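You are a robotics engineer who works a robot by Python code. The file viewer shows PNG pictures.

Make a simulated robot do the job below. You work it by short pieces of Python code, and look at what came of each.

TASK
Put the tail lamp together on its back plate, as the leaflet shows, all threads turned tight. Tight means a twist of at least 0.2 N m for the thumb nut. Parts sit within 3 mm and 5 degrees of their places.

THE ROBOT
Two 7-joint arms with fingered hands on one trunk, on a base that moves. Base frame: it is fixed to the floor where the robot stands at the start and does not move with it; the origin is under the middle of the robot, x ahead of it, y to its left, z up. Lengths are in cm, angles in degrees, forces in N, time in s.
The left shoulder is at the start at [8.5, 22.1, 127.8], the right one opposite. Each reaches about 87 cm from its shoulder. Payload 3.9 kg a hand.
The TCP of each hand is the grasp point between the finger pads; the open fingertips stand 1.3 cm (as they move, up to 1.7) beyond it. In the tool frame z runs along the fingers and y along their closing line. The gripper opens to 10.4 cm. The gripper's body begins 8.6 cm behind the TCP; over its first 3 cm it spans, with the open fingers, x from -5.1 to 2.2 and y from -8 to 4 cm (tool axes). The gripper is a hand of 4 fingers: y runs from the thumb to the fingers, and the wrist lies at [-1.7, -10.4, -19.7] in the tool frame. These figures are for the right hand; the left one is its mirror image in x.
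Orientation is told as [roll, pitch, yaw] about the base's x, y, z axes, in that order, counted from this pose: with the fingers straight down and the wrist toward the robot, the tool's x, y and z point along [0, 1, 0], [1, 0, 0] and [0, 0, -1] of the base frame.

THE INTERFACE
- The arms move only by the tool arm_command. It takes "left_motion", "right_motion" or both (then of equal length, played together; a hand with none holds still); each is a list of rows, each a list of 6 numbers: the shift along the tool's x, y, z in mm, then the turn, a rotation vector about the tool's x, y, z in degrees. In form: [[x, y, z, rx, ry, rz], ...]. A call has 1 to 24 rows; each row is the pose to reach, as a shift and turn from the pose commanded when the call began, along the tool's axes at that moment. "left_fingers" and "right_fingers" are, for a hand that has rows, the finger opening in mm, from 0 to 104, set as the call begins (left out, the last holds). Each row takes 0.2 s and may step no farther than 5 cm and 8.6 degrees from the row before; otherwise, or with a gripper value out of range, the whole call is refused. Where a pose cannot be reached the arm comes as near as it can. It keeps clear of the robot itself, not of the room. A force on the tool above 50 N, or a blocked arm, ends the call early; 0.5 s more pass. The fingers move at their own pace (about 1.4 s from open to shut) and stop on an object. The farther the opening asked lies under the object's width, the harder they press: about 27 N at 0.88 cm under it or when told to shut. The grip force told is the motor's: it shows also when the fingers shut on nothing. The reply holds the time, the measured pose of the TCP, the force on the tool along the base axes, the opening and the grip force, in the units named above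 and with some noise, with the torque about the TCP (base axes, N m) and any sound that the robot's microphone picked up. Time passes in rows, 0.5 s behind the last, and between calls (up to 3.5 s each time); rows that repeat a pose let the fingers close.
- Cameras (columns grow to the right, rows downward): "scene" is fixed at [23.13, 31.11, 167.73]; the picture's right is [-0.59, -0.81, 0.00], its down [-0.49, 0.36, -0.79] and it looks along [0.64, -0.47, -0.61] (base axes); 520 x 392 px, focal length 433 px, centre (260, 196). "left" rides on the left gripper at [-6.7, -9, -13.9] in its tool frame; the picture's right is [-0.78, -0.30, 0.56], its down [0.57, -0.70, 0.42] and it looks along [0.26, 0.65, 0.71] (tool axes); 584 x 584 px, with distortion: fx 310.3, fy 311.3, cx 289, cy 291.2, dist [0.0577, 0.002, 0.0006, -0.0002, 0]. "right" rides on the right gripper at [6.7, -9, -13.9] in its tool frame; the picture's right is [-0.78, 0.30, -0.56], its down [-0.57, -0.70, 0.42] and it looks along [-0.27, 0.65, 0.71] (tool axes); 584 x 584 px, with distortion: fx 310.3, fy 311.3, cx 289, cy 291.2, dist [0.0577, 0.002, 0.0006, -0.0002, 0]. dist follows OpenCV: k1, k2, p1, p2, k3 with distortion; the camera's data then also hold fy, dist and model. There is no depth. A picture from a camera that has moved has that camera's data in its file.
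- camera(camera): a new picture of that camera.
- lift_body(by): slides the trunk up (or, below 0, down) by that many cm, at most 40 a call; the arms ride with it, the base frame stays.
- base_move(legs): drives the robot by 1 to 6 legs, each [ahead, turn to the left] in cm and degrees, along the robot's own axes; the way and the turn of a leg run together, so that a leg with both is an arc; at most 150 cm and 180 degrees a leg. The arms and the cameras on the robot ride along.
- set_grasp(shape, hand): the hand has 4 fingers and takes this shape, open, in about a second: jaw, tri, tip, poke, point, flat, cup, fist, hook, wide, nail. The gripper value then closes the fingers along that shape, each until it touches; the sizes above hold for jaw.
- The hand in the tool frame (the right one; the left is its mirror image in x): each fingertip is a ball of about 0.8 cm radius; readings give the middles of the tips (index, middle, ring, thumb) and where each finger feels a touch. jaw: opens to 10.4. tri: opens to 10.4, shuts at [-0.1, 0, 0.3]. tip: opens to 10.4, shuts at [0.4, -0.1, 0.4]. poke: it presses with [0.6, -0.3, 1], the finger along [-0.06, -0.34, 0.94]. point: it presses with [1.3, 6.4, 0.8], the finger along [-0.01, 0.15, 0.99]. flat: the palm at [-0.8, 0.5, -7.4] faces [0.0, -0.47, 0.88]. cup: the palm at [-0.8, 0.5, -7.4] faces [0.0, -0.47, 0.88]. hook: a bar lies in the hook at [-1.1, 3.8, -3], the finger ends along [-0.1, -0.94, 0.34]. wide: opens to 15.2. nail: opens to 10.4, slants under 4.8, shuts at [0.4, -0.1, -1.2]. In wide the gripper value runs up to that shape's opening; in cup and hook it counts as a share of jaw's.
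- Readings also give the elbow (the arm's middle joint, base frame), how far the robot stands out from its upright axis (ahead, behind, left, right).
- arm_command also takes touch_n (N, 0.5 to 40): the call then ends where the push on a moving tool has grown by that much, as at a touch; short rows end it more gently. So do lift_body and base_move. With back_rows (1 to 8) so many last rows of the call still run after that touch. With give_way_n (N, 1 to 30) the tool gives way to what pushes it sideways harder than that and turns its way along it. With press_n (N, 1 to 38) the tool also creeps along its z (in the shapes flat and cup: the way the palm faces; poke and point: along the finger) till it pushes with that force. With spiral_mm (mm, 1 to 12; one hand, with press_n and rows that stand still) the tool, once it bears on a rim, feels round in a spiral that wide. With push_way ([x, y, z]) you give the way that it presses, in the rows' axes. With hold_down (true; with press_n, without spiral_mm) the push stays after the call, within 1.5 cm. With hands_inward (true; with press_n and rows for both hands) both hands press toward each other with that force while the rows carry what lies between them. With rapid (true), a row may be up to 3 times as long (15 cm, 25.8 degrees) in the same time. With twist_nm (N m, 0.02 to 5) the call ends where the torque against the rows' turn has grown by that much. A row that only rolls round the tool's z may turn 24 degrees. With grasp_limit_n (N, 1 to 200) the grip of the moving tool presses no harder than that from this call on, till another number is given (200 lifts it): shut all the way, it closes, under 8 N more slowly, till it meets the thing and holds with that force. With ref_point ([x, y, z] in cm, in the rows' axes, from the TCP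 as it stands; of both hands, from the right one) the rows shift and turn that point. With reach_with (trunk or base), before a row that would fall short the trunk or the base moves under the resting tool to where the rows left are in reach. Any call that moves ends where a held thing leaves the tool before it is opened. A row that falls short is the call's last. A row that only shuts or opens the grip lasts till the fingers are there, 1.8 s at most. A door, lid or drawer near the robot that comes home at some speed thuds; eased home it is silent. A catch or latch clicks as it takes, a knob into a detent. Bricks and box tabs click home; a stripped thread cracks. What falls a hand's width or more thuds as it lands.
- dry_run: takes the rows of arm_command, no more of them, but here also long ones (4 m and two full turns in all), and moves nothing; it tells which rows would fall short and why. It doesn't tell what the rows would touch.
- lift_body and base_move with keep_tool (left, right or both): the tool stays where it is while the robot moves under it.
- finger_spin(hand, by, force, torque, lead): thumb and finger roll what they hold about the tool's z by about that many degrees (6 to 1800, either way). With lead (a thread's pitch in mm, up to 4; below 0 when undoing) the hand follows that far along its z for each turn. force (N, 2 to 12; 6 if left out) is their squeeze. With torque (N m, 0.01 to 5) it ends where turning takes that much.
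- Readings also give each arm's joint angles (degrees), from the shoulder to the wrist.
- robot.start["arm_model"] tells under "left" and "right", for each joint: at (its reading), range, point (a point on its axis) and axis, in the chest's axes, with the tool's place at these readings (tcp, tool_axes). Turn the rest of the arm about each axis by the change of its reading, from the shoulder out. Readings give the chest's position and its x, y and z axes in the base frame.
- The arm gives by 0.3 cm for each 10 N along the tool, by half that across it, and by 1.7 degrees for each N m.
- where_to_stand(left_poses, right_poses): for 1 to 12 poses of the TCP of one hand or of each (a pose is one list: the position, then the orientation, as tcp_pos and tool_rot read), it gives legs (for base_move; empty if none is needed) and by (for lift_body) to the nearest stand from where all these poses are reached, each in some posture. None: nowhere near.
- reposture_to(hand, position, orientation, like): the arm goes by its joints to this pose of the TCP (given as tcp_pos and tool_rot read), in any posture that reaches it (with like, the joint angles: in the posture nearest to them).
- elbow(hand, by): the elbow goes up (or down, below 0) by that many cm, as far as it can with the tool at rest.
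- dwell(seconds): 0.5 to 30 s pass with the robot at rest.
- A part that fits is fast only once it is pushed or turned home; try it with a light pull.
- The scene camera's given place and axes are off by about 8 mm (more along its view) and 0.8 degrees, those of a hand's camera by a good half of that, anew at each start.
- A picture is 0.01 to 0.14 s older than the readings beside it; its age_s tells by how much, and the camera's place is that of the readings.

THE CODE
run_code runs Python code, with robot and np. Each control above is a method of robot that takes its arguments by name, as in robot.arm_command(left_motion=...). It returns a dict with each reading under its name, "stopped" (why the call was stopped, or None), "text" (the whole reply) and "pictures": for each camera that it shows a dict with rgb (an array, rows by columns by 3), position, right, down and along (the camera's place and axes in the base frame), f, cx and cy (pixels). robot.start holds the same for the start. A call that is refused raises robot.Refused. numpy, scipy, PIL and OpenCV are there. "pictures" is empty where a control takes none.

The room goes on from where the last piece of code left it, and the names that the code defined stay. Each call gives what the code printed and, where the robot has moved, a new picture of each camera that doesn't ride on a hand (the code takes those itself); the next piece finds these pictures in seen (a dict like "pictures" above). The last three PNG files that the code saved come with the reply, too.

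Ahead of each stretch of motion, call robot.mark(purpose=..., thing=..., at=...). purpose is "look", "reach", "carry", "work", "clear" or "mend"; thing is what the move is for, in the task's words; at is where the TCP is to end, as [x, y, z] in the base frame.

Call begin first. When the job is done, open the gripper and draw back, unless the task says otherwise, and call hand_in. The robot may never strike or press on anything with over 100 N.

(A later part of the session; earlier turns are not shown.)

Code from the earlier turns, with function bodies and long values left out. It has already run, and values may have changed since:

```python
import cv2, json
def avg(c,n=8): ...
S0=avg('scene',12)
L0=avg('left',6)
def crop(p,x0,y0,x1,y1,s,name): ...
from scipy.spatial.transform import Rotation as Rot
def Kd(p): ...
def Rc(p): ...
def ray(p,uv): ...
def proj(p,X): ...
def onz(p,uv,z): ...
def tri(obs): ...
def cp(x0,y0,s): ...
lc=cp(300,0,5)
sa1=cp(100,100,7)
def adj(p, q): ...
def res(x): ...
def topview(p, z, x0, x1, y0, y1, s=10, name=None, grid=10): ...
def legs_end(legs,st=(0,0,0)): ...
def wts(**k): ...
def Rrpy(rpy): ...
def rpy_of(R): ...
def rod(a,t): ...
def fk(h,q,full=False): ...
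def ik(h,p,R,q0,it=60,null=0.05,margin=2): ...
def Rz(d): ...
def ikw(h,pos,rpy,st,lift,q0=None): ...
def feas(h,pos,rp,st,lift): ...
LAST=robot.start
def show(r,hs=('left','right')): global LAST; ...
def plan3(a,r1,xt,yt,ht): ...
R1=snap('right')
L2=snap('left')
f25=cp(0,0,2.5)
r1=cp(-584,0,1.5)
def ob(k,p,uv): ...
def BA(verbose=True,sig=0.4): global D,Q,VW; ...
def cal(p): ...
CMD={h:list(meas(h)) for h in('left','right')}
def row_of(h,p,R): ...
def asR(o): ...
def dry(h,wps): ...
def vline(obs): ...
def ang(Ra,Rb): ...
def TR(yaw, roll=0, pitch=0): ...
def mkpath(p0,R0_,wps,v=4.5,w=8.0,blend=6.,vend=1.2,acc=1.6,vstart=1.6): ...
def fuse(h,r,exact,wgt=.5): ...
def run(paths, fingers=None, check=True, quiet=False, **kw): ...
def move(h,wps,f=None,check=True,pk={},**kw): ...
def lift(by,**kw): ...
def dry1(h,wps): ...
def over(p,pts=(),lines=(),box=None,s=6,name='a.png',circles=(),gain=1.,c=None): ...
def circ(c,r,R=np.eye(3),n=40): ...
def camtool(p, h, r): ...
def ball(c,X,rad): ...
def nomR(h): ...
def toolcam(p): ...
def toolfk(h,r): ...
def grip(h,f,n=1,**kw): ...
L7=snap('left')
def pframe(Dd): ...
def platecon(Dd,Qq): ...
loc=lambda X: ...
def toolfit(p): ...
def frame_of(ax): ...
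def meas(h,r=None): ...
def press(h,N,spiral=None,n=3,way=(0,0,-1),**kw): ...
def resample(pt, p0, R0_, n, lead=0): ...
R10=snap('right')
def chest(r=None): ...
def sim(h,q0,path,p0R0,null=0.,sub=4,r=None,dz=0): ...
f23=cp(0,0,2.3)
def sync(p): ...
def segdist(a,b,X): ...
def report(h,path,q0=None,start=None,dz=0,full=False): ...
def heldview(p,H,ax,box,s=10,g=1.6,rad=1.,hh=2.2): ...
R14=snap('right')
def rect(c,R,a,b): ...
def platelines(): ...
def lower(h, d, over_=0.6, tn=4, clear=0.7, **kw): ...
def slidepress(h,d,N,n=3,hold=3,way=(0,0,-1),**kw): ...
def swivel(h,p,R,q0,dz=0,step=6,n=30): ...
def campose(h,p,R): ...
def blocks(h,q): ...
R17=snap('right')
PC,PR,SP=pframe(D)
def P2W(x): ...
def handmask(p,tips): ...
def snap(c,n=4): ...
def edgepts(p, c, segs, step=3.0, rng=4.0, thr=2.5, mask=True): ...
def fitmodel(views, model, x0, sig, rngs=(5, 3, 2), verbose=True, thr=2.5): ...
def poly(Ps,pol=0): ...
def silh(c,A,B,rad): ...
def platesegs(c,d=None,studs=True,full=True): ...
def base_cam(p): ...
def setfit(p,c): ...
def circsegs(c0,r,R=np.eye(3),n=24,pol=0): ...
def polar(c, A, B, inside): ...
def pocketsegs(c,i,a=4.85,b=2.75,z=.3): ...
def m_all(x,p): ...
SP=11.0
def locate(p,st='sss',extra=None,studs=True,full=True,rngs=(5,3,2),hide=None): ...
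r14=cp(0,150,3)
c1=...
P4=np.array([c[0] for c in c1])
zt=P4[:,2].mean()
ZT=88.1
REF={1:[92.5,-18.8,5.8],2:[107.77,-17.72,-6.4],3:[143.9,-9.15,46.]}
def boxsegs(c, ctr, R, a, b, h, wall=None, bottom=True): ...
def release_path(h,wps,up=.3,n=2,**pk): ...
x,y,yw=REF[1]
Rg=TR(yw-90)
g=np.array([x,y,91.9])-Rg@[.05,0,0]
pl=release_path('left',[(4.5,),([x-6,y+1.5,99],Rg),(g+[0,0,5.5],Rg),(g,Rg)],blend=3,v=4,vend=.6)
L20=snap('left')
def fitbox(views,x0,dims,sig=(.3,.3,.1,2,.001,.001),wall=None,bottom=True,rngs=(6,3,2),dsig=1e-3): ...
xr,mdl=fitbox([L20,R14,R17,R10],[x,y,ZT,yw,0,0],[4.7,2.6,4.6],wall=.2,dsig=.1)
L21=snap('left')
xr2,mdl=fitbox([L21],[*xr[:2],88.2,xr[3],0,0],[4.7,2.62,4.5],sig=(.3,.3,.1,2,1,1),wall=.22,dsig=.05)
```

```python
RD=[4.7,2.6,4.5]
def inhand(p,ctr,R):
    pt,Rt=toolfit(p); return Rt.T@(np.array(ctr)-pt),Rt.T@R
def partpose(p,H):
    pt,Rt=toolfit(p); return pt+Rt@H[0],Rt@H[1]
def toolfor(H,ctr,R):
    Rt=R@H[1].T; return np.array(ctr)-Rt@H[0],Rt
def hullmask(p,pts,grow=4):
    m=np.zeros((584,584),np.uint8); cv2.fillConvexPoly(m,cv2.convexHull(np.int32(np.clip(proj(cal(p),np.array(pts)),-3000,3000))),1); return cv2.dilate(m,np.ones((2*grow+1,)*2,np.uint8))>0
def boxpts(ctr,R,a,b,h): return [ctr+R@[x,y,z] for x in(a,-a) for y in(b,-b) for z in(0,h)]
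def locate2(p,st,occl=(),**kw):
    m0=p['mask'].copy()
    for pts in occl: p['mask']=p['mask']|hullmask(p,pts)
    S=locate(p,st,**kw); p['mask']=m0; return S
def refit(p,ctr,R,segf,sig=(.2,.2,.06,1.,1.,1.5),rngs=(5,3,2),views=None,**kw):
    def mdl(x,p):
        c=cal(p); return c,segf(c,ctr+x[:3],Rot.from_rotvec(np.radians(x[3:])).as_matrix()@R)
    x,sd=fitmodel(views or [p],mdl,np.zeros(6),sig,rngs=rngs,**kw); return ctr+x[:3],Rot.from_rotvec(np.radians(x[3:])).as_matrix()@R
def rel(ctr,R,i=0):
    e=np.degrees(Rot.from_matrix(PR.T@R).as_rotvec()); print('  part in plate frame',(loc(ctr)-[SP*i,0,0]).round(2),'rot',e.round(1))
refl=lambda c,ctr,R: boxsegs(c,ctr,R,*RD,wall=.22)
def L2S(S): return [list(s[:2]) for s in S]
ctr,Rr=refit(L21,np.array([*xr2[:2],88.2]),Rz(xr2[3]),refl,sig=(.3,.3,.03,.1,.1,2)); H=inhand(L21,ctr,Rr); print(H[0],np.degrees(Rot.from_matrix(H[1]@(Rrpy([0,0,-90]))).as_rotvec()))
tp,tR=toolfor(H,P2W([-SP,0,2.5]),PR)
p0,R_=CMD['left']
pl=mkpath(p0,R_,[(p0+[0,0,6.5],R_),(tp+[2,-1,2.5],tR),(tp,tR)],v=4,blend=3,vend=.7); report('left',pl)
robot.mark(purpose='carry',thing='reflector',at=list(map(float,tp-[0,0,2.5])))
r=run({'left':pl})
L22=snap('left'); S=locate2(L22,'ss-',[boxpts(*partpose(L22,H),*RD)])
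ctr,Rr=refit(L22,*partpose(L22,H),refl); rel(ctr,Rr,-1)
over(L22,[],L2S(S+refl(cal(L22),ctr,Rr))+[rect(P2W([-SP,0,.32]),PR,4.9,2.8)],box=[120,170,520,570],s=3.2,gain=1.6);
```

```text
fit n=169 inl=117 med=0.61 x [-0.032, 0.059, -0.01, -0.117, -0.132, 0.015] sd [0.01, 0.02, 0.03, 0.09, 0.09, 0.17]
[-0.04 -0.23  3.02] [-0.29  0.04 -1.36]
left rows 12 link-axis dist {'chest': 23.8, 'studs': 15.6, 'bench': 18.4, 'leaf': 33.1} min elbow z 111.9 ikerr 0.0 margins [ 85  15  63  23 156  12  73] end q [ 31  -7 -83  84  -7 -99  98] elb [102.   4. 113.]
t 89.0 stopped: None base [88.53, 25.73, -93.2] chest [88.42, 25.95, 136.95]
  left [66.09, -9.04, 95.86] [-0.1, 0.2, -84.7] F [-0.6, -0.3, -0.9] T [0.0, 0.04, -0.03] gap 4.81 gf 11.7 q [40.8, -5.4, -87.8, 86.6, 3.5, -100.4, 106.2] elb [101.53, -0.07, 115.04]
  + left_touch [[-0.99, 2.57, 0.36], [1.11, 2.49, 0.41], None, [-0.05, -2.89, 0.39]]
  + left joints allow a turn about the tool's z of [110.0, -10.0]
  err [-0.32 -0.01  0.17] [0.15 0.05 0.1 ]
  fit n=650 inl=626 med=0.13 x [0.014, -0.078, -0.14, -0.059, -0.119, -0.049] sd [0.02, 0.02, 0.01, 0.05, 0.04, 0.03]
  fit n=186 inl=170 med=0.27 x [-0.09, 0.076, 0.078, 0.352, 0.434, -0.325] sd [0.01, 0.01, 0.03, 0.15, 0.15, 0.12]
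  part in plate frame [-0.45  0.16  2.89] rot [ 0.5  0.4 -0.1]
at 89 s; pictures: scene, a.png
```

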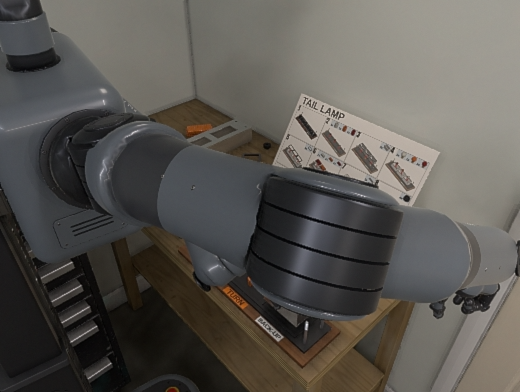

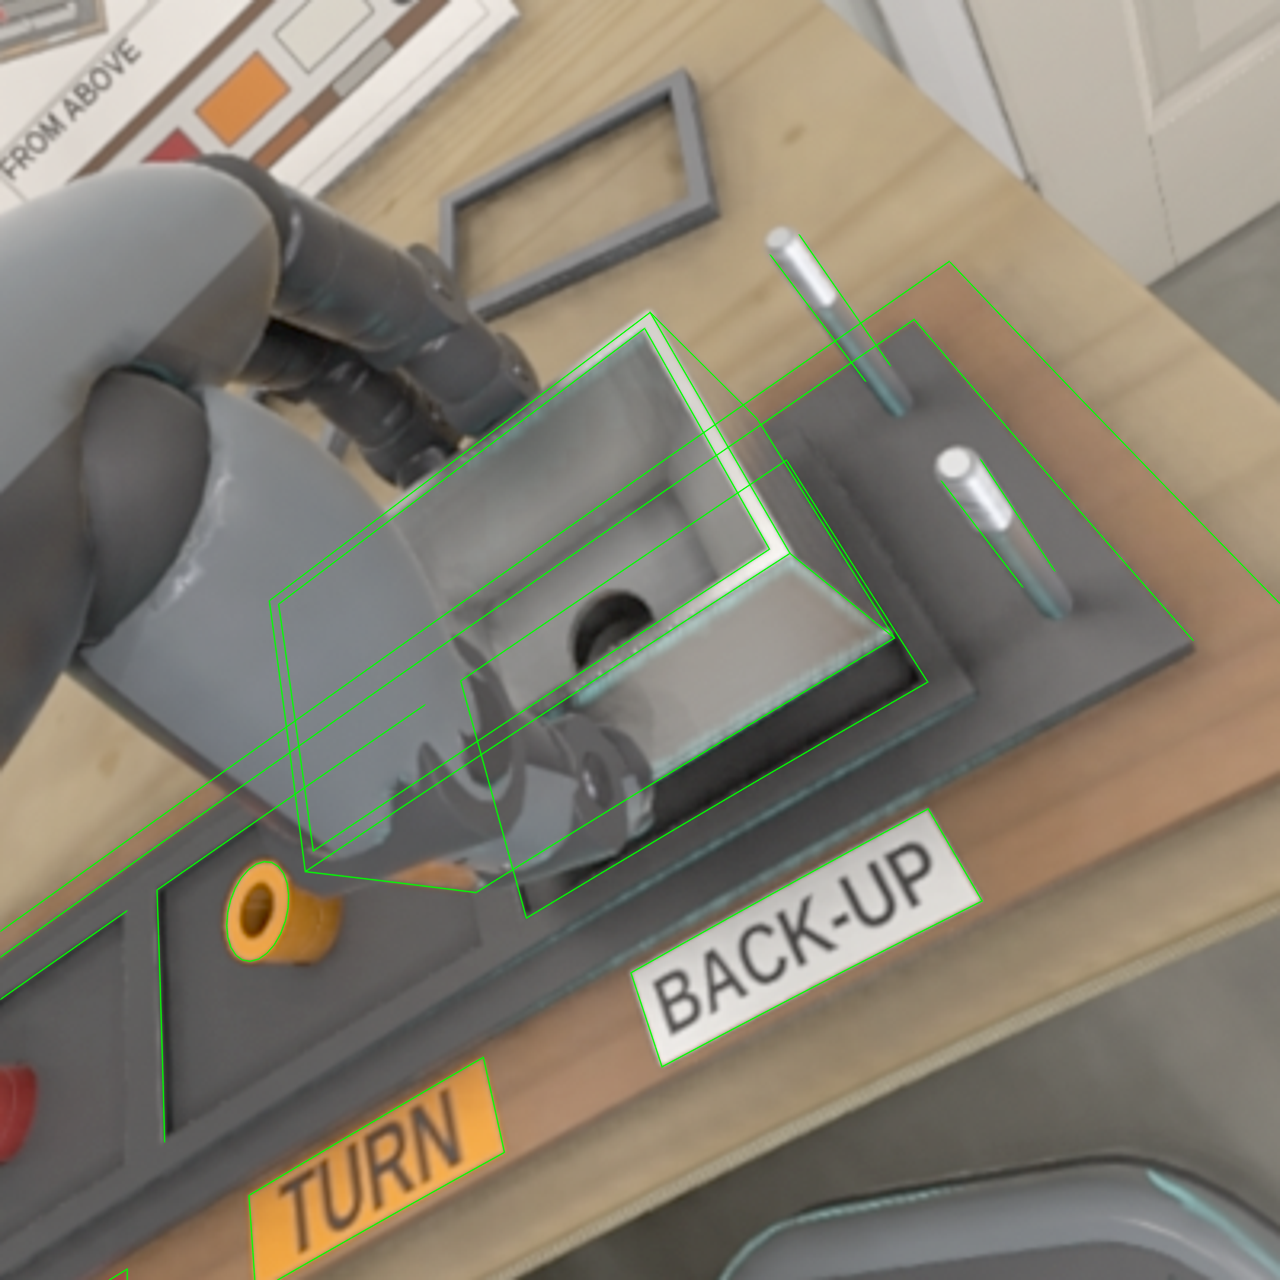

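```python
def seat(ctr,target,N=8,h='left',extra=3,**kw):
    d=np.array(target)-ctr; n=int(np.ceil(-d[2]/.32))+extra
    r=slidepress(h,[d[0],d[1],0],N,n=2,hold=n,**kw); CMD[h][0]=CMD[h][0]-[0,0,.04*max(r[h+'_wrist_force'][2],0)]; return r
H=inhand(L22,ctr,Rr)
r=seat(ctr,P2W([-SP,0,0]))
L23=snap('left'); S=locate2(L23,'ss-',[boxpts(*partpose(L23,H),*RD)])
ctr,Rr=refit(L23,*partpose(L23,H),refl); rel(ctr,Rr,-1)
over(L23,[],L2S(refl(cal(L23),ctr,Rr))+[rect(P2W([-SP,0,.32]),PR,4.9,2.8)],box=[200,240,440,480],s=4,gain=1.6);
```

```text
t 92.2 stopped: None base [88.53, 25.73, -93.2] chest [88.47, 25.74, 137.09]
  left [66.56, -9.03, 94.84] [-0.2, 0.4, -84.8] F [1.5, 0.0, 7.0] T [0.08, -0.02, -0.04] gap 4.77 gf 12.0 q [40.0, -4.6, -88.3, 86.2, 2.9, -98.9, 106.5] elb [102.0, -0.02, 114.56]
  + left_mean force [0.8, -0.62, 5.92]
  + left_touch [[-1.01, 2.69, 0.42], [1.13, 2.48, 0.42], None, [0.01, -2.81, 0.28]]
  + right_mean force [-0.01, 0.08, 0.0]
  + left joints allow a turn about the tool's z of [110.0, -10.0]
  moved [ 0.57 -0.15 -0.79] now [66.64 -9.13 95.02]
  fit n=664 inl=648 med=0.12 x [0.199, -0.012, -0.056, -0.095, -0.068, -0.002] sd [0.02, 0.02, 0.01, 0.05, 0.04, 0.02]
  fit n=191 inl=172 med=0.26 x [-0.007, 0.016, 0.066, 0.529, 0.162, -0.106] sd [0.01, 0.01, 0.03, 0.15, 0.15, 0.12]
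  part in plate frame [-0.01  0.03  1.97] rot [ 1.   0.7 -0.2]
at 92 s; pictures: scene, a.png
```

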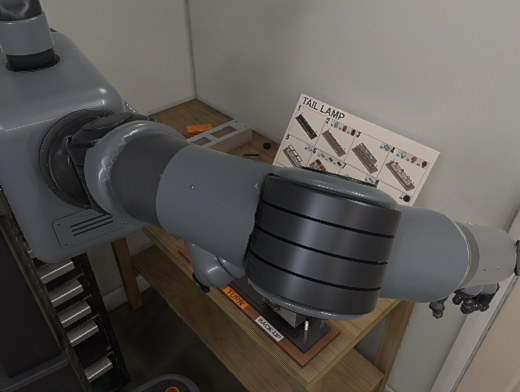

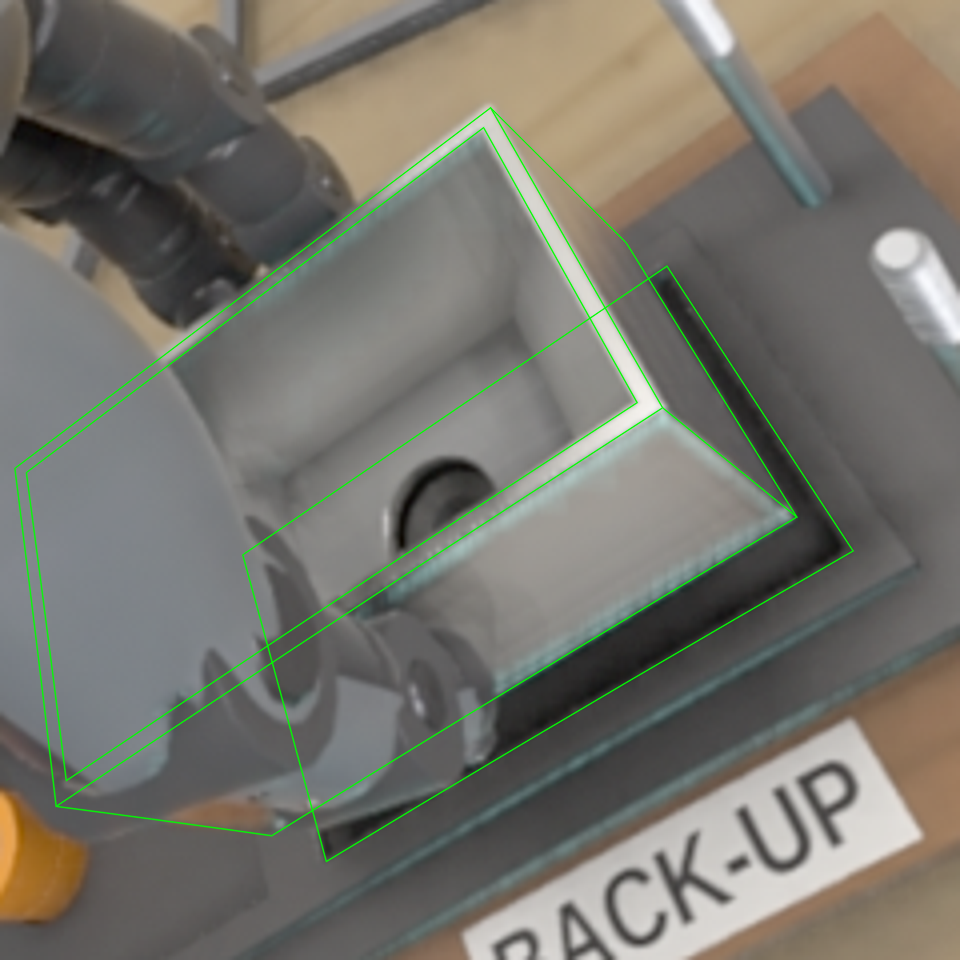

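```python
c_=P2W([-SP,-.1,1.69]); RD0=list(RD)
def mdl(x,p):
    c=cal(p); R=Rot.from_rotvec(np.radians(x[3:6])).as_matrix()@PR; ctr=c_+PR@x[:3]
    S=boxsegs(c,ctr,R,*x[6:9],wall=x[9]); return c,S
x,sd=fitmodel([L23],mdl,[0,0,0,0,0,0,4.7,2.6,4.6,.22],[.2,.2,.01,1,1,1,.02,.05,.2,.05],rngs=(4,3,2))
print('offset',x[:2]+[0,-.1])
ctr=c_+PR@x[:3]
over(L23,[],[circ(ctr+[0,0,.2],1.1),circ(P2W([-SP,0,1.7]),1.)],box=[280,335,345,390],s=14,gain=1.3);
```

```text
fit n=190 inl=176 med=0.15 x [0.052, -0.024, 0.001, 0.006, 0.207, -0.044, 4.716, 2.637, 4.689, 0.266] sd [0.02, 0.02, 0.01, 0.44, 0.24, 0.13, 0.02, 0.03, 0.08, 0.01]
offset [ 0.05 -0.12]
at 92 s; pictures: a.png
```

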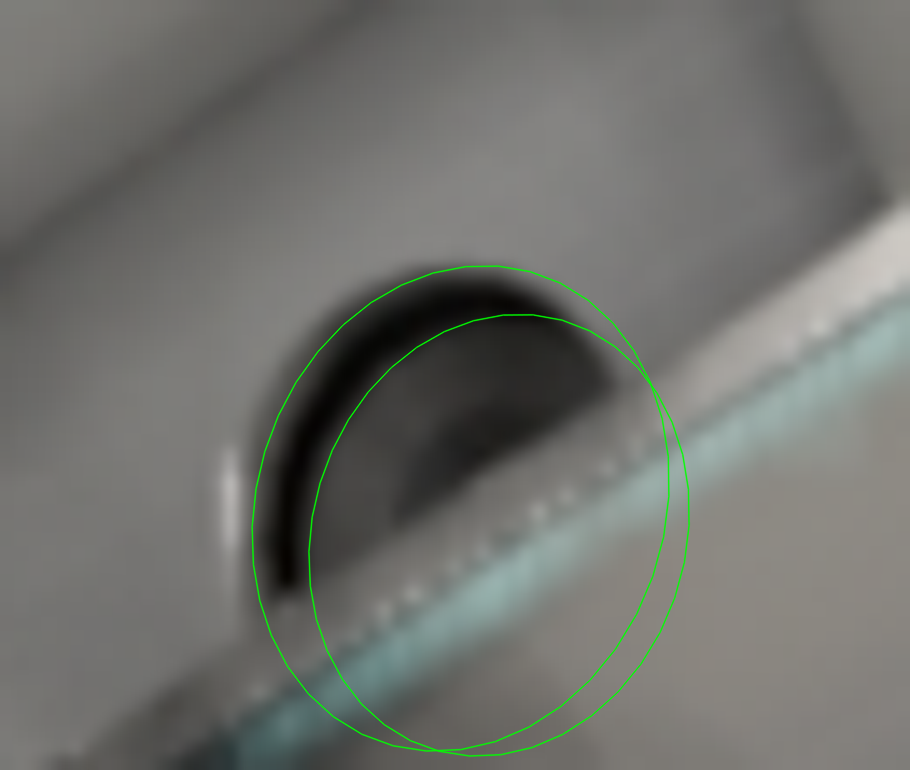

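```python
RD[:]=[4.716,2.637,4.69]; refl=lambda c,ctr,R: boxsegs(c,ctr,R,*RD,wall=.266)
H=inhand(L23,c_+PR@x[:3],Rot.from_rotvec(np.radians(x[3:6])).as_matrix()@PR); print(H[0])
CMD['left'][0]=meas('left')[0]
r=slidepress('left',PR@[-.08,.16,0],5,n=2,hold=9)
L24=snap('left'); S=locate2(L24,'ss-',[boxpts(*partpose(L24,H),*RD)])
ctr,Rr=refit(L24,*partpose(L24,H),refl); rel(ctr,Rr,-1)
over(L24,[],L2S(refl(cal(L24),ctr,Rr))+[rect(P2W([-SP,0,.32]),PR,4.9,2.8)],box=[200,240,440,480],s=4,gain=1.6);
```

```text
[-0.07 -0.19  3.16]
t 94.7 stopped: None base [88.53, 25.73, -93.2] chest [88.33, 25.75, 137.05]
  left [66.45, -8.84, 93.89] [-0.1, 0.4, -84.8] F [0.3, 0.7, -1.5] T [0.02, 0.03, -0.02] gap 4.75 gf 11.8 q [39.4, -4.8, -89.1, 85.0, 2.6, -98.1, 107.0] elb [101.92, 0.3, 114.56]
  + left_mean force [0.49, -0.58, 1.55]
  + left_touch [[-0.94, 2.6, 0.49], [1.17, 2.5, 0.43], None, [-0.05, -2.89, 0.34]]
  + right_mean force [-0.14, -0.03, -0.01]
  + left joints allow a turn about the tool's z of [110.0, -10.0]
  moved [-0.22  0.19 -1.01] now [66.41 -8.94 94.01]
  fit n=669 inl=651 med=0.13 x [0.007, 0.023, -0.097, -0.021, -0.105, -0.002] sd [0.02, 0.02, 0.01, 0.05, 0.04, 0.03]
  fit n=184 inl=169 med=0.16 x [-0.054, -0.019, -0.048, -0.423, 0.951, 0.035] sd [0.01, 0.02, 0.03, 0.16, 0.13, 0.13]
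  part in plate frame [-0.04  0.05  0.77] rot [-0.1  1.  -0. ]
at 95 s; pictures: scene, a.png
```

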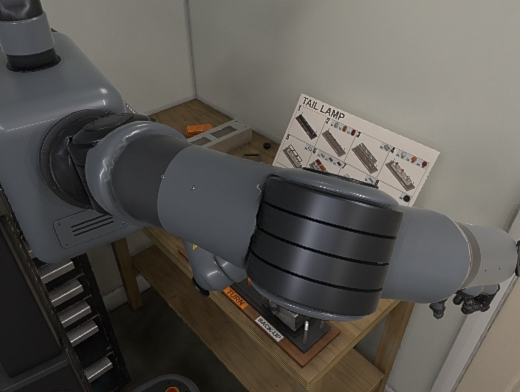

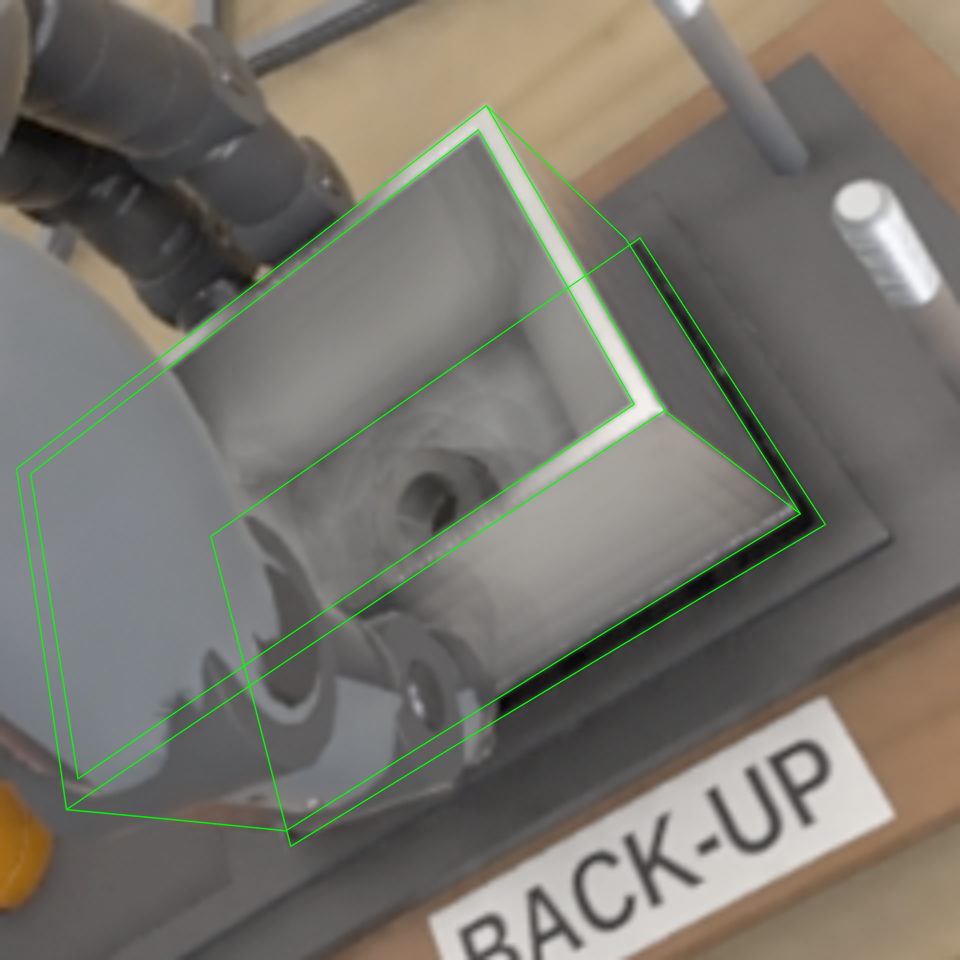

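```python
robot.mark(purpose='work',thing='reflector',at=[66.4,-8.9,93.2])
r=press('left',10,n=7)
L25=snap('left'); S=locate2(L25,'ss-',[boxpts(*partpose(L25,H),*RD)])
ctr,Rr=refit(L25,*partpose(L25,H),refl); rel(ctr,Rr,-1)
over(L25,[],L2S(refl(cal(L25),ctr,Rr))+[rect(P2W([-SP,0,.32]),PR,4.9,2.8)],box=[200,240,440,480],s=4,gain=1.6);
```

```text
t 96.3 stopped: None base [88.53, 25.73, -93.2] chest [88.47, 25.81, 136.97]
  left [66.3, -8.93, 93.08] [-0.4, -0.1, -84.8] F [-0.1, -0.8, 9.9] T [0.02, -0.05, -0.02] gap 4.77 gf 12.6 q [39.0, -5.1, -89.8, 83.4, 1.8, -96.6, 107.6] elb [101.98, 0.43, 114.27]
  + left_mean force [0.1, -0.3, 5.46]
  + left_touch [[-1.01, 2.55, 0.45], [1.07, 2.48, 0.35], None, [0.08, -2.95, 0.32]]
  + right_mean force [-0.05, -0.24, 0.0]
  + left joints allow a turn about the tool's z of [110.0, 0.0]
  moved [-0.   -0.09 -0.91] now [66.41 -9.03 93.1 ]
  fit n=644 inl=614 med=0.15 x [0.036, -0.01, -0.174, -0.072, -0.151, -0.002] sd [0.02, 0.02, 0.01, 0.05, 0.04, 0.02]
  fit n=185 inl=173 med=0.15 x [0.056, 0.018, 0.053, -0.363, -0.858, 0.198] sd [0.01, 0.01, 0.03, 0.14, 0.13, 0.12]
  part in plate frame [0.01 0.01 0.02] rot [-0.7 -0.5  0.1]
at 96 s; pictures: scene, a.png
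```

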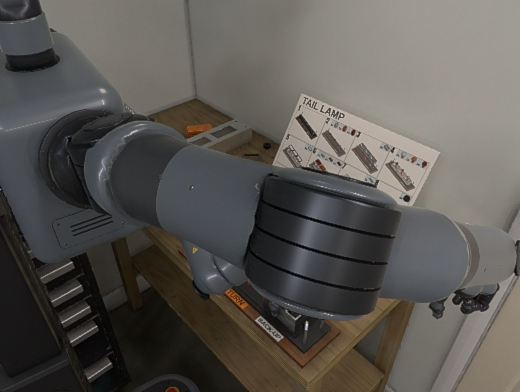

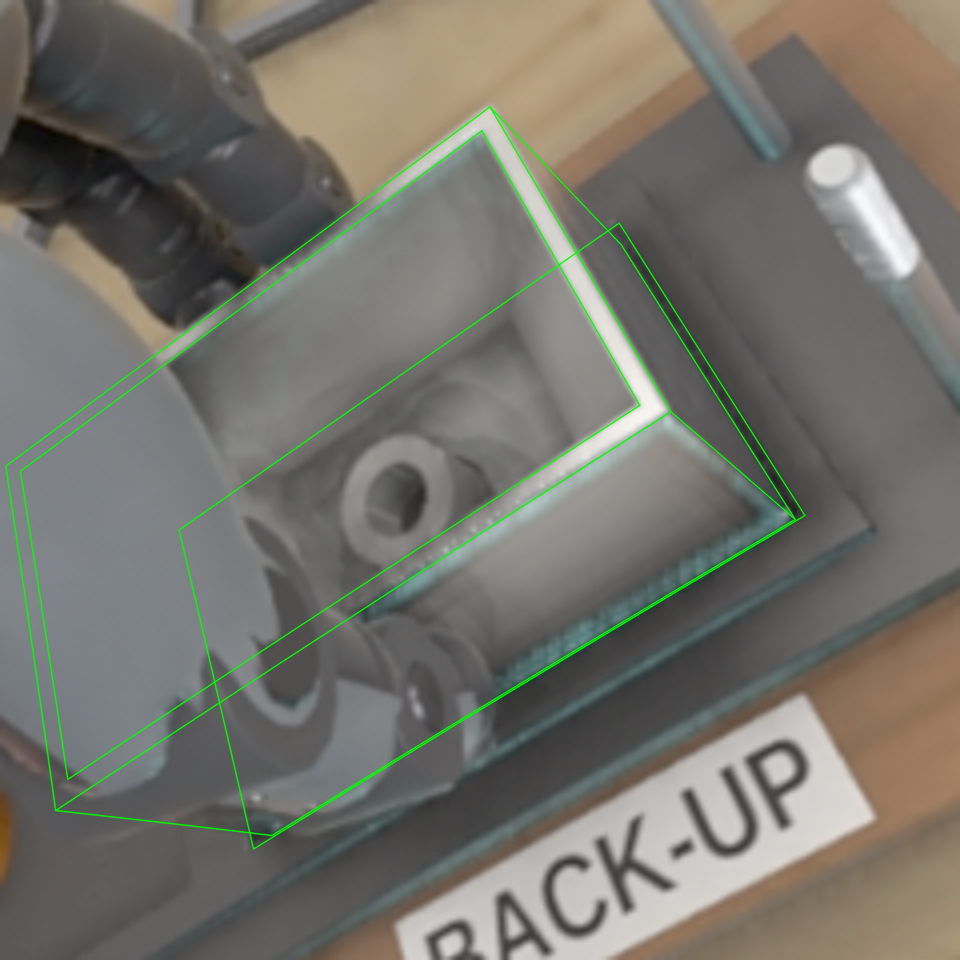

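```python
ZT=88.06
print(tri([(cal(R14),r14(453,112)),(cal(L0),lc(712,440)),(cal(S0),sa1(775,797))]))
print(tri([(cal(R1),r1(1303,637)),(cal(L0),lc(490,378)),(cal(S0),sa1(578,647))]))
print(tri([(cal(R1),r1(1212,630)),(cal(L0),lc(298,570)),(cal(S0),sa1(369,750))]))
xr,mdl=fitbox([L0,S0,L2],[107.77,-17.72,ZT,-6.4,0,0],RD,sig=(.3,.3,.02,2,.001,.001),wall=.266,rngs=(3,2))
xr3,mdl=fitbox([R1,S0],[143.9,-9.15,ZT,46,0,0],RD,sig=(.3,.3,.02,2,.001,.001),wall=None,rngs=(2,2))
```

```text
(array([102.8 , -11.84,  90.87]), [[-0.3, 0.1], [-0.4, -0.1], [0.3, 0.1]])
(array([116.37, -10.48,  90.43]), [[0.2, 0.1], [-0.3, 0.8], [0.2, -0.3]])
(array([115.09,  -0.3 ,  90.46]), [[2.9, 0.4], [-0.7, 1.1], [-0.6, 0.4]])
  fit n=250 inl=191 med=0.36 x [107.771, -17.796, 88.062, -7.223, 0.0, 0.0, 4.716, 2.637, 4.69] sd [0.01, 0.01, 0.02, 0.17, 0.0, 0.0, 0.0, 0.0, 0.0]
  fit n=80 inl=66 med=0.46 x [143.87, -9.275, 88.061, 44.911, 0.0, -0.0, 4.716, 2.637, 4.69] sd [0.06, 0.06, 0.02, 1.08, 0.0, 0.0, 0.0, 0.0, 0.0]
at 96 s; pictures: none, as the robot has not moved
```

```python
def unload(h): CMD[h][0]=meas(h)[0]-[0,0,.04*max(LAST[h+'_wrist_force'][2],0)]
def release_path(h,wps,n=2,**pk):
    # CMD is the (deeper) commanded pose; the first rows take the push off while the fingers open
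    p0=meas(h)[0]+[0,0,.05]; R_=CMD[h][1]
    return [(p0,R_)]*n+mkpath(p0,R_,[(p0+[0,0,w[0]],R_) if np.isscalar(w[0]) else w for w in wps],**pk)
unload('left')
x,y,yw=107.77,-17.78,-7.0; Rg=TR(yw-90); g=np.array([x,y,91.75])-Rg@[.05,-.15,0]
pl=release_path('left',[(5.5,),([84,-17,100],TR(-90)),(g+[0,0,6.5],Rg),(g,Rg)],blend=3,v=4.5,vend=.6)
report('left',pl)
robot.mark(purpose='reach',thing='reflector',at=list(map(float,g)))
r=run({'left':pl},{'left':68})
L26=snap('left')
ctr,Rr=refit(L26,np.array([x,y,ZT]),Rz(yw),refl,sig=(.3,.3,.06,.1,.1,2)); H=inhand(L26,ctr,Rr); print(H[0],np.degrees(Rot.from_matrix(H[1]@(Rrpy([0,0,-90]))).as_rotvec()))
over(L26,[],L2S(refl(cal(L26),ctr,Rr)),box=[150,200,450,500],s=3,gain=1.3);
```

```text
left rows 17 link-axis dist {'chest': 30.2, 'studs': 17.6, 'bench': 17.9, 'leaf': 32.2} min elbow z 114.4 ikerr 0.0 margins [ 82  17  57   9 159  11  64] end q [ 16  73 -71 123  -3 -48  88] elb [136.   9. 127.]
t 100.2 stopped: None base [88.53, 25.73, -93.2] chest [88.41, 25.88, 136.91]
  left [107.75, -17.75, 91.68] [0.0, -0.2, -96.9] F [0.4, -0.4, 0.5] T [-0.03, 0.0, -0.01] gap 6.88 gf 0.1 q [28.3, 76.7, -84.5, 123.5, -6.4, -48.0, 97.8] elb [136.39, 6.77, 129.51]
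  + left joints allow a turn about the tool's z of [350.0, -100.0]
  err [-0.04  0.22  0.06] [-0.12 -0.01 -0.03]
  fit n=134 inl=117 med=0.23 x [-0.003, 0.086, 0.067, -0.061, -0.004, -0.691] sd [0.01, 0.03, 0.04, 0.1, 0.1, 0.18]
[ 0.1  -0.03  3.68] [ 0.06 -0.01  0.66]
at 100 s; pictures: scene, a.png
```

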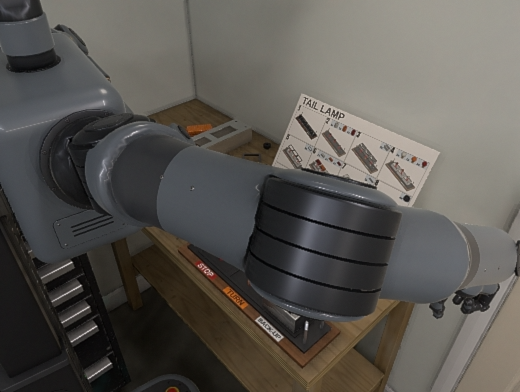

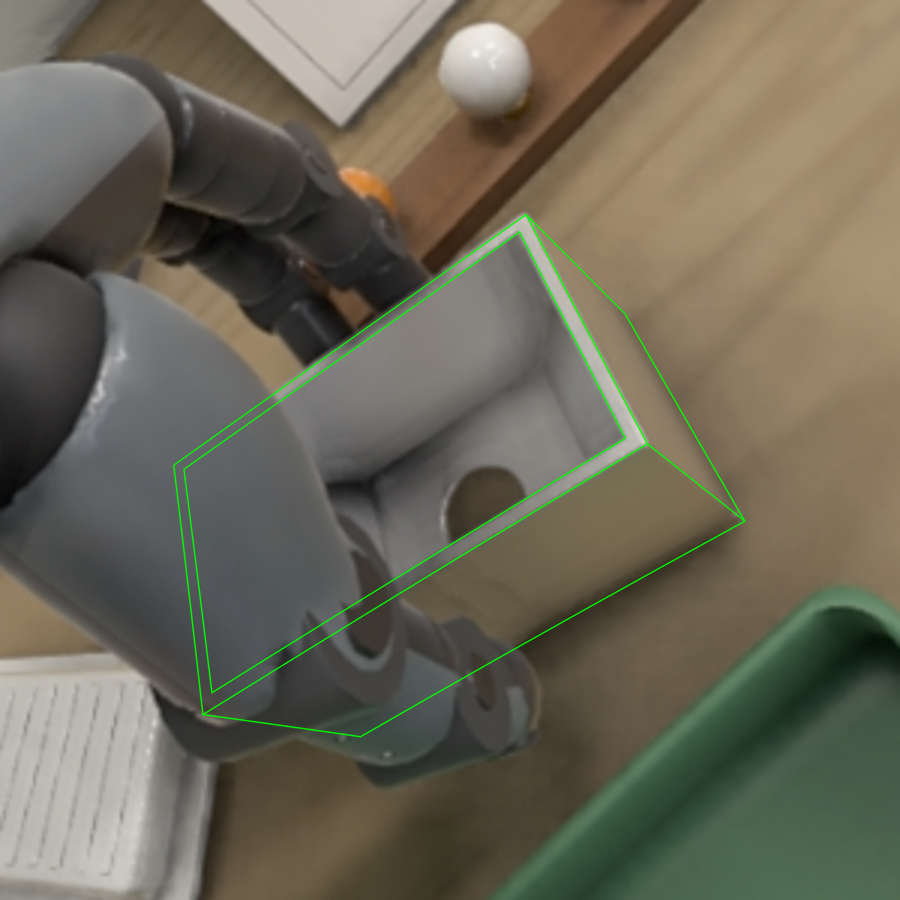

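```python
r=grip('left',0,grasp_limit_n=18)
L27=snap('left')
ctr,Rr=refit(L27,ctr,Rr,refl,sig=(.3,.3,.02,.1,.1,2)); H=inhand(L27,ctr,Rr); print(H[0],np.degrees(Rot.from_matrix(H[1]@(Rrpy([0,0,-90]))).as_rotvec()))
tp,tR=toolfor(H,P2W([0.2,0,2.3]),PR)
p0,R_=CMD['left']
pl=mkpath(p0,R_,[(p0+[0,0,6.5],R_),([90,-17,99.5],TR(-88)),(tp+[.3,-1,3.5],tR),(tp,tR)],v=4,blend=3,vend=.7); report('left',pl)
robot.mark(purpose='carry',thing='reflector',at=list(map(float,tp-[0,0,2.3])))
r=run({'left':pl})
def placed(i,z0=0): return boxpts(P2W([SP*i,0,0]),PR,4.72,2.64,4.69+z0)
L28=snap('left'); S=locate2(L28,'s--',[boxpts(*partpose(L28,H),*RD),placed(-1)])
ctr,Rr=refit(L28,*partpose(L28,H),refl); rel(ctr,Rr,0)
c3,R3=refit(L28,P2W([-SP,0,0]),PR,refl); rel(c3,R3,-1)
over(L28,[],L2S(S+refl(cal(L28),ctr,Rr)+refl(cal(L28),c3,R3)),box=[100,80,584,564],s=2.4,gain=1.6);
```

```text
t 101.5 stopped: None base [88.53, 25.73, -93.2] chest [88.39, 25.88, 136.91]
  left [107.78, -17.76, 91.69] [0.1, -0.2, -96.8] F [0.0, 0.8, 1.3] T [-0.02, 0.0, 0.02] gap 4.84 gf 17.7 q [28.4, 76.7, -84.5, 123.6, -6.4, -48.1, 97.8] elb [136.39, 6.77, 129.51]
  + left_mean force [-0.01, -0.03, 0.12]
  + left_touch [[-1.02, 2.55, 0.42], [1.09, 2.61, 0.44], None, [0.01, -2.85, 0.3]]
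  + right_mean force [0.14, -0.12, -0.1]
  + left joints allow a turn about the tool's z of [350.0, -100.0]
  tips [[-1.02, 3.08, 0.4], [1.08, 3.08, 0.38], [3.01, -0.71, -5.66], [-0.06, -3.42, 0.31]]
  fit n=111 inl=96 med=0.21 x [0.054, 0.023, 0.007, 0.063, 0.002, 0.367] sd [0.01, 0.01, 0.02, 0.09, 0.1, 0.17]
[ 0.12 -0.06  3.69] [ 0.11 -0.07  0.33]
left rows 13 link-axis dist {'chest': 31.2, 'studs': 18.9, 'bench': 19.5, 'leaf': 33.1} min elbow z 115.4 ikerr 0.0 margins [ 95  39  53   8 156   7  58] end q [  41   16  -93  112    3 -105  113] elb [112.  -3. 115.]
t 104.6 stopped: None base [88.53, 25.73, -93.2] chest [88.37, 25.84, 137.12]
  left [77.48, -7.45, 96.15] [0.2, -0.3, -83.1] F [0.1, 0.0, -1.5] T [-0.02, 0.02, -0.01] gap 4.58 gf 17.4 q [40.6, 16.1, -93.6, 112.4, 3.4, -105.7, 113.4] elb [112.37, -2.75, 115.53]
  + left_touch [[-1.0, 2.56, 0.45], [1.12, 2.58, 0.44], None, [-0.07, -2.83, 0.27]]
  + left joints allow a turn about the tool's z of [170.0, -40.0]
  err [0.12 0.12 0.15] [-0.08 -0.02  0.16]
  fit n=439 inl=432 med=0.08 x [0.026, -0.061, -0.062, -0.077, -0.053, -0.028] sd [0.02, 0.02, 0.01, 0.05, 0.05, 0.02]
  fit n=186 inl=179 med=0.18 x [-0.001, 0.112, 0.001, -0.656, -0.569, 0.75] sd [0.01, 0.01, 0.03, 0.14, 0.14, 0.11]
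  part in plate frame [0.3  0.24 2.51] rot [-0.8 -0.5  1. ]
  fit n=403 inl=387 med=0.26 x [0.061, -0.032, 0.033, -1.444, 0.711, -0.347] sd [0.02, 0.01, 0.02, 0.08, 0.25, 0.12]
  part in plate frame [ 0.06 -0.04  0.03] rot [-1.4  0.9 -0.3]
at 105 s; pictures: scene, a.png
```

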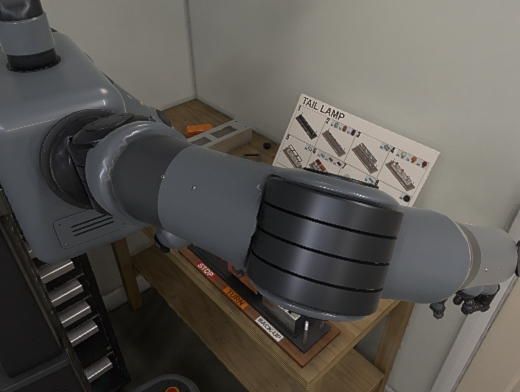

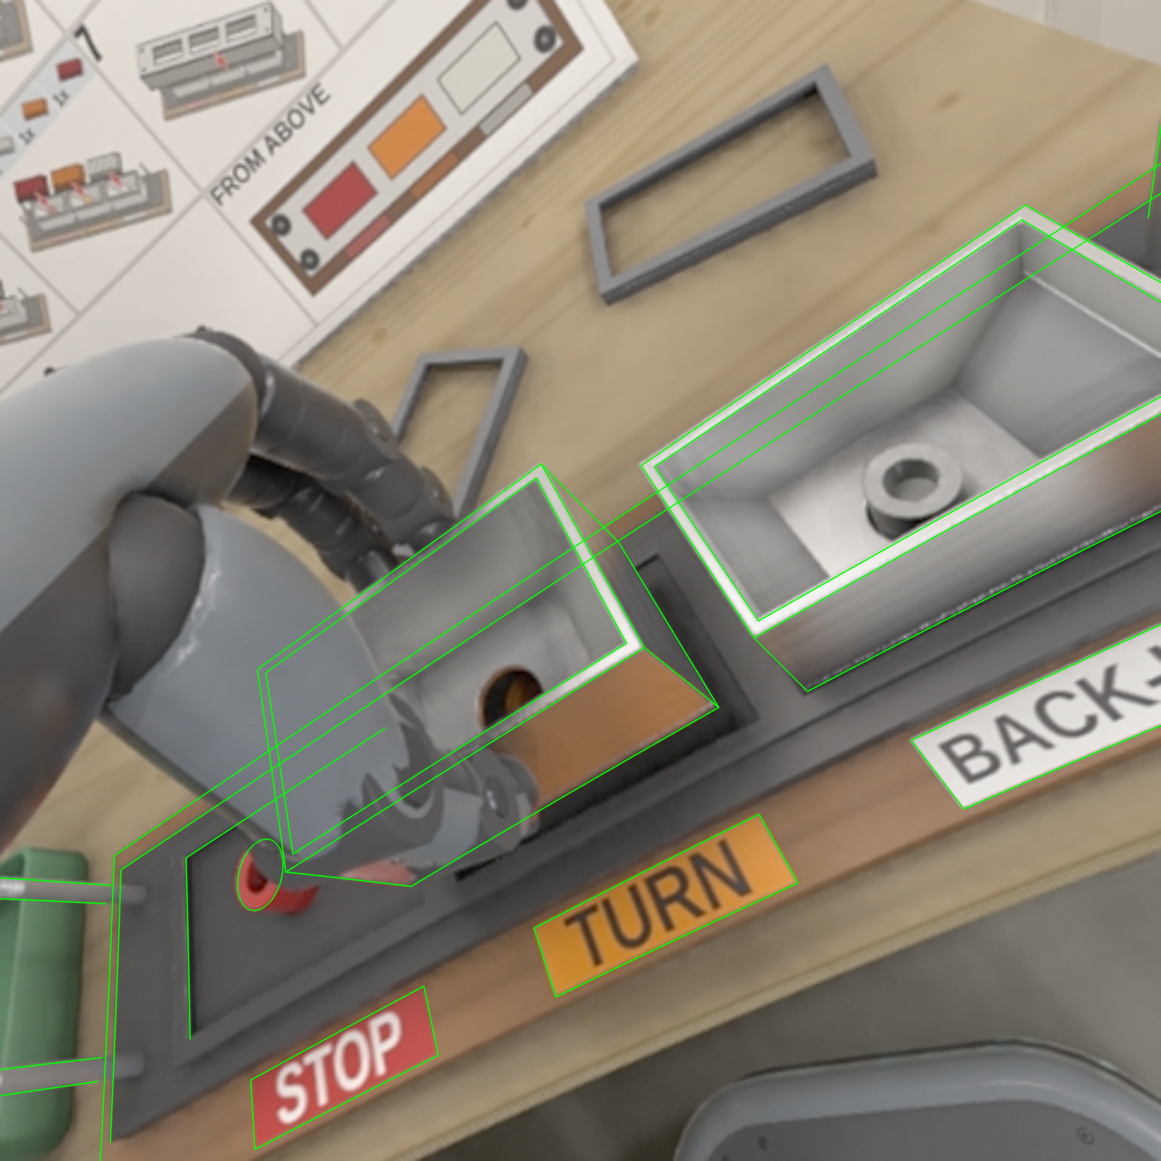

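```python
def mdl(x,p):
    c=cal(p); return c,boxsegs(c,P2W([-SP+x[0],x[1],0]),Rz(x[2])@PR,*x[3:6],wall=x[6],bottom=False)
x,sd=fitmodel([L28,L25],mdl,[0,0,0,*RD,.266],[.1,.1,1,.05,.05,.2,.05])
RD[:]=list(x[3:6]); WALL=x[6]; refl=lambda c,ctr,R: boxsegs(c,ctr,R,*RD,wall=WALL)
ctr,Rr=refit(L28,*partpose(L28,H),refl); rel(ctr,Rr,0)
```

```text
fit n=454 inl=439 med=0.18 x [0.059, -0.02, 0.058, 4.805, 2.693, 4.571, 0.285] sd [0.0, 0.01, 0.06, 0.0, 0.0, 0.01, 0.0]
  fit n=185 inl=179 med=0.18 x [0.094, 0.035, -0.073, -0.101, -0.17, 0.5] sd [0.01, 0.01, 0.03, 0.14, 0.14, 0.11]
  part in plate frame [0.39 0.15 2.44] rot [-0.2 -0.2  0.7]
at 105 s; pictures: none, as the robot has not moved
```

```python
def seat(ctr,Rr,target,Rt=None,N=8,h='left',extra=3,tilt=False,n=2,rows=None,**kw):
    a,Ra=meas(h); p0,R_=CMD[h]; d=np.array(target)-ctr
    rv=Rot.from_matrix((PR if Rt is None else Rt)@Rr.T).as_rotvec() if Rr is not None else np.zeros(3)
    if not tilt: rv[:2]=0
    arm=p0-ctr; rs=[]
    for i in range(n):
        f=(i+1)/n; dR=Rot.from_rotvec(rv*f).as_matrix(); rs.append(row_of(h,p0+np.array([d[0],d[1],0])*f+dR@arm-arm,dR@R_))
    rs+=[rs[-1]]*(rows if rows is not None else int(np.ceil(-d[2]/.32))+extra)
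    r=robot.arm_command(**{h+'_motion':rs},press_n=N,push_way=[float(x) for x in R_.T@np.array([0,0,-1.])],**kw); show(r,[h]); b,Rb=meas(h); print('  moved (plate axes)',PR.T@(b-a),'wanted',PR.T@d)
    CMD[h]=[b-[0,0,.04*max(r[h+'_wrist_force'][2],0)],dR@R_]; return r
H=inhand(L28,ctr,Rr)
r=seat(ctr,Rr,P2W([0,0,0]),N=7)
L29=snap('left'); S=locate2(L29,'s--',[boxpts(*partpose(L29,H),*RD),placed(-1)])
ctr,Rr=refit(L29,*partpose(L29,H),refl); rel(ctr,Rr,0)
over(L29,[],L2S(refl(cal(L29),ctr,Rr))+[rect(P2W([0,0,.32]),PR,4.9,2.8)],box=[200,240,440,480],s=4,gain=1.6);
```

```text
t 107.3 stopped: None base [88.53, 25.73, -93.2] chest [88.39, 25.89, 137.02]
  left [77.1, -7.63, 93.72] [-0.1, -0.4, -83.9] F [-0.7, 0.4, 5.6] T [0.05, 0.0, 0.0] gap 4.58 gf 17.9 q [39.7, 15.8, -95.3, 108.4, 1.8, -101.3, 113.8] elb [111.94, -2.13, 114.82]
  + left_mean force [-0.16, -0.11, 1.1]
  + left_touch [[-0.98, 2.53, 0.38], [1.09, 2.57, 0.38], None, [-0.08, -2.82, 0.31]]
  + right_mean force [0.05, 0.03, 0.16]
  + left joints allow a turn about the tool's z of [180.0, -30.0]
  moved (plate axes) [-0.28 -0.14 -2.54] wanted [-0.39 -0.15 -2.44]
  fit n=499 inl=496 med=0.07 x [0.061, -0.128, -0.114, -0.057, -0.069, -0.033] sd [0.02, 0.02, 0.01, 0.05, 0.04, 0.02]
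  fit n=183 inl=166 med=0.23 x [-0.08, -0.117, -0.105, -0.565, 0.917, 0.227] sd [0.01, 0.02, 0.03, 0.15, 0.15, 0.14]
  part in plate frame [-0.09 -0.12 -0.16] rot [-0.7  1.1  0. ]
at 107 s; pictures: scene, a.png
```

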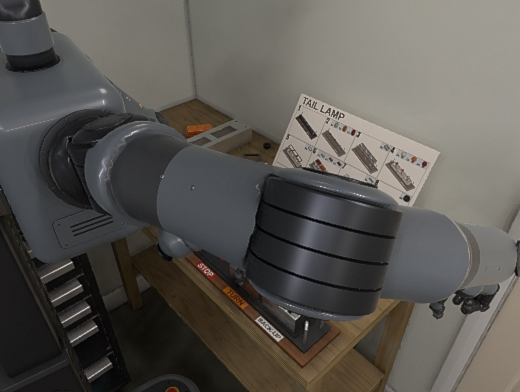

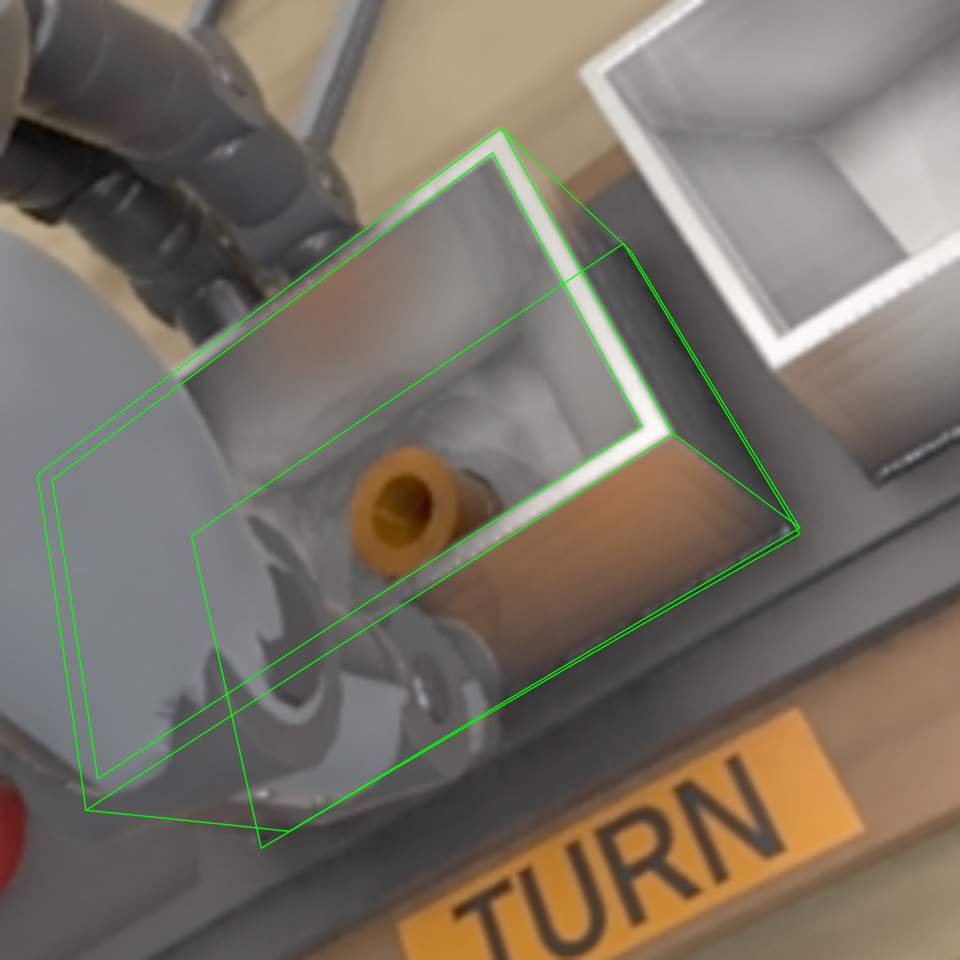

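```python
robot.mark(purpose='work',thing='reflector',at=[77.1,-7.6,93.6])
r=press('left',18,n=4); unload('left')
```

```text
t 108.3 stopped: None base [88.53, 25.73, -93.2] chest [88.48, 26.02, 136.93]
  left [77.12, -7.69, 93.58] [-0.4, -0.4, -83.9] F [-0.1, -0.6, 17.2] T [0.04, -0.01, 0.08] gap 4.61 gf 17.9 q [39.5, 15.6, -95.3, 108.0, 1.5, -101.0, 113.9] elb [112.16, -2.09, 114.93]
  + left_mean force [0.64, 0.26, 13.96]
  + left_touch [[-0.94, 2.59, 0.43], [1.11, 2.61, 0.36], None, [-0.04, -2.82, 0.31]]
  + right_mean force [-0.01, 0.05, -0.07]
  + left joints allow a turn about the tool's z of [190.0, -30.0]
  moved [-0.04 -0.12 -0.02] now [77.15 -7.7  93.69]
at 108 s; pictures: scene
```

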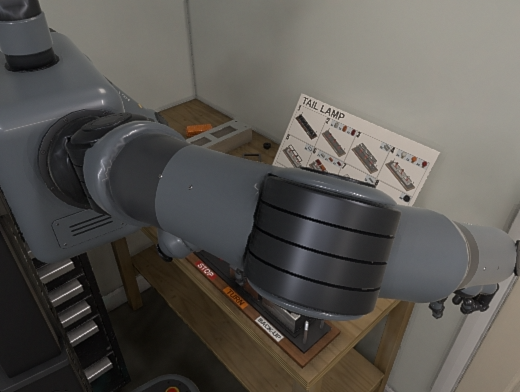

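```python
x,y,yw=143.87,-9.25,45.5; Rg=TR(yw-90); g=np.array([x,y,91.75])-Rg@[.05,-.15,0]
pl=release_path('left',[(5,),([90,-18,100],TR(-84)),([122,-19,100],TR(-62)),(g+[0,0,6.5],Rg),(g+[0,0,3.2],Rg)],blend=4,v=4.7,vend=.8)
report('left',pl)
robot.mark(purpose='reach',thing='reflector',at=list(map(float,g)))
r=run({'left':pl},{'left':72})
L30=snap('left')
ctr,Rr=refit(L30,np.array([x,y,ZT]),Rz(yw),refl,sig=(.4,.4,.06,.1,.1,2),rngs=(8,5,3,2)); print(ctr,np.degrees(Rot.from_matrix(Rr).as_rotvec()))
over(L30,[],L2S(refl(cal(L30),ctr,Rr)),box=[100,100,584,584],s=2.4,gain=1.3);
```

```text
left rows 22 link-axis dist {'chest': 29.2, 'studs': 17.6, 'bench': 20.2, 'leaf': 35.7} min elbow z 115.0 ikerr 0.0 margins [ 76  29  52   7 151   8  21] end q [ 10 112 -81 112 -10 -29 150] elb [138.  15. 145.]
t 113.2 stopped: None base [88.53, 25.73, -93.2] chest [88.36, 25.86, 137.05]
  left [144.11, -9.1, 94.71] [-0.3, 0.0, -44.7] F [-0.5, -0.2, -0.5] T [-0.01, -0.04, 0.0] gap 7.06 gf 0.0 q [10.2, 112.0, -82.5, 111.5, -13.0, -28.5, 153.3] elb [138.29, 15.13, 145.42]
  + left joints allow a turn about the tool's z of [10.0, -100.0]
  err [ 0.28  0.22 -0.18] [-0.11  0.25 -0.28]
  fit n=198 inl=189 med=0.32 x [0.042, 0.004, -0.088, -0.018, -0.194, -0.129] sd [0.02, 0.01, 0.04, 0.09, 0.09, 0.15]
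[143.91  -9.25  87.97] [-0.09 -0.18 45.37]
at 113 s; pictures: scene, a.png
```

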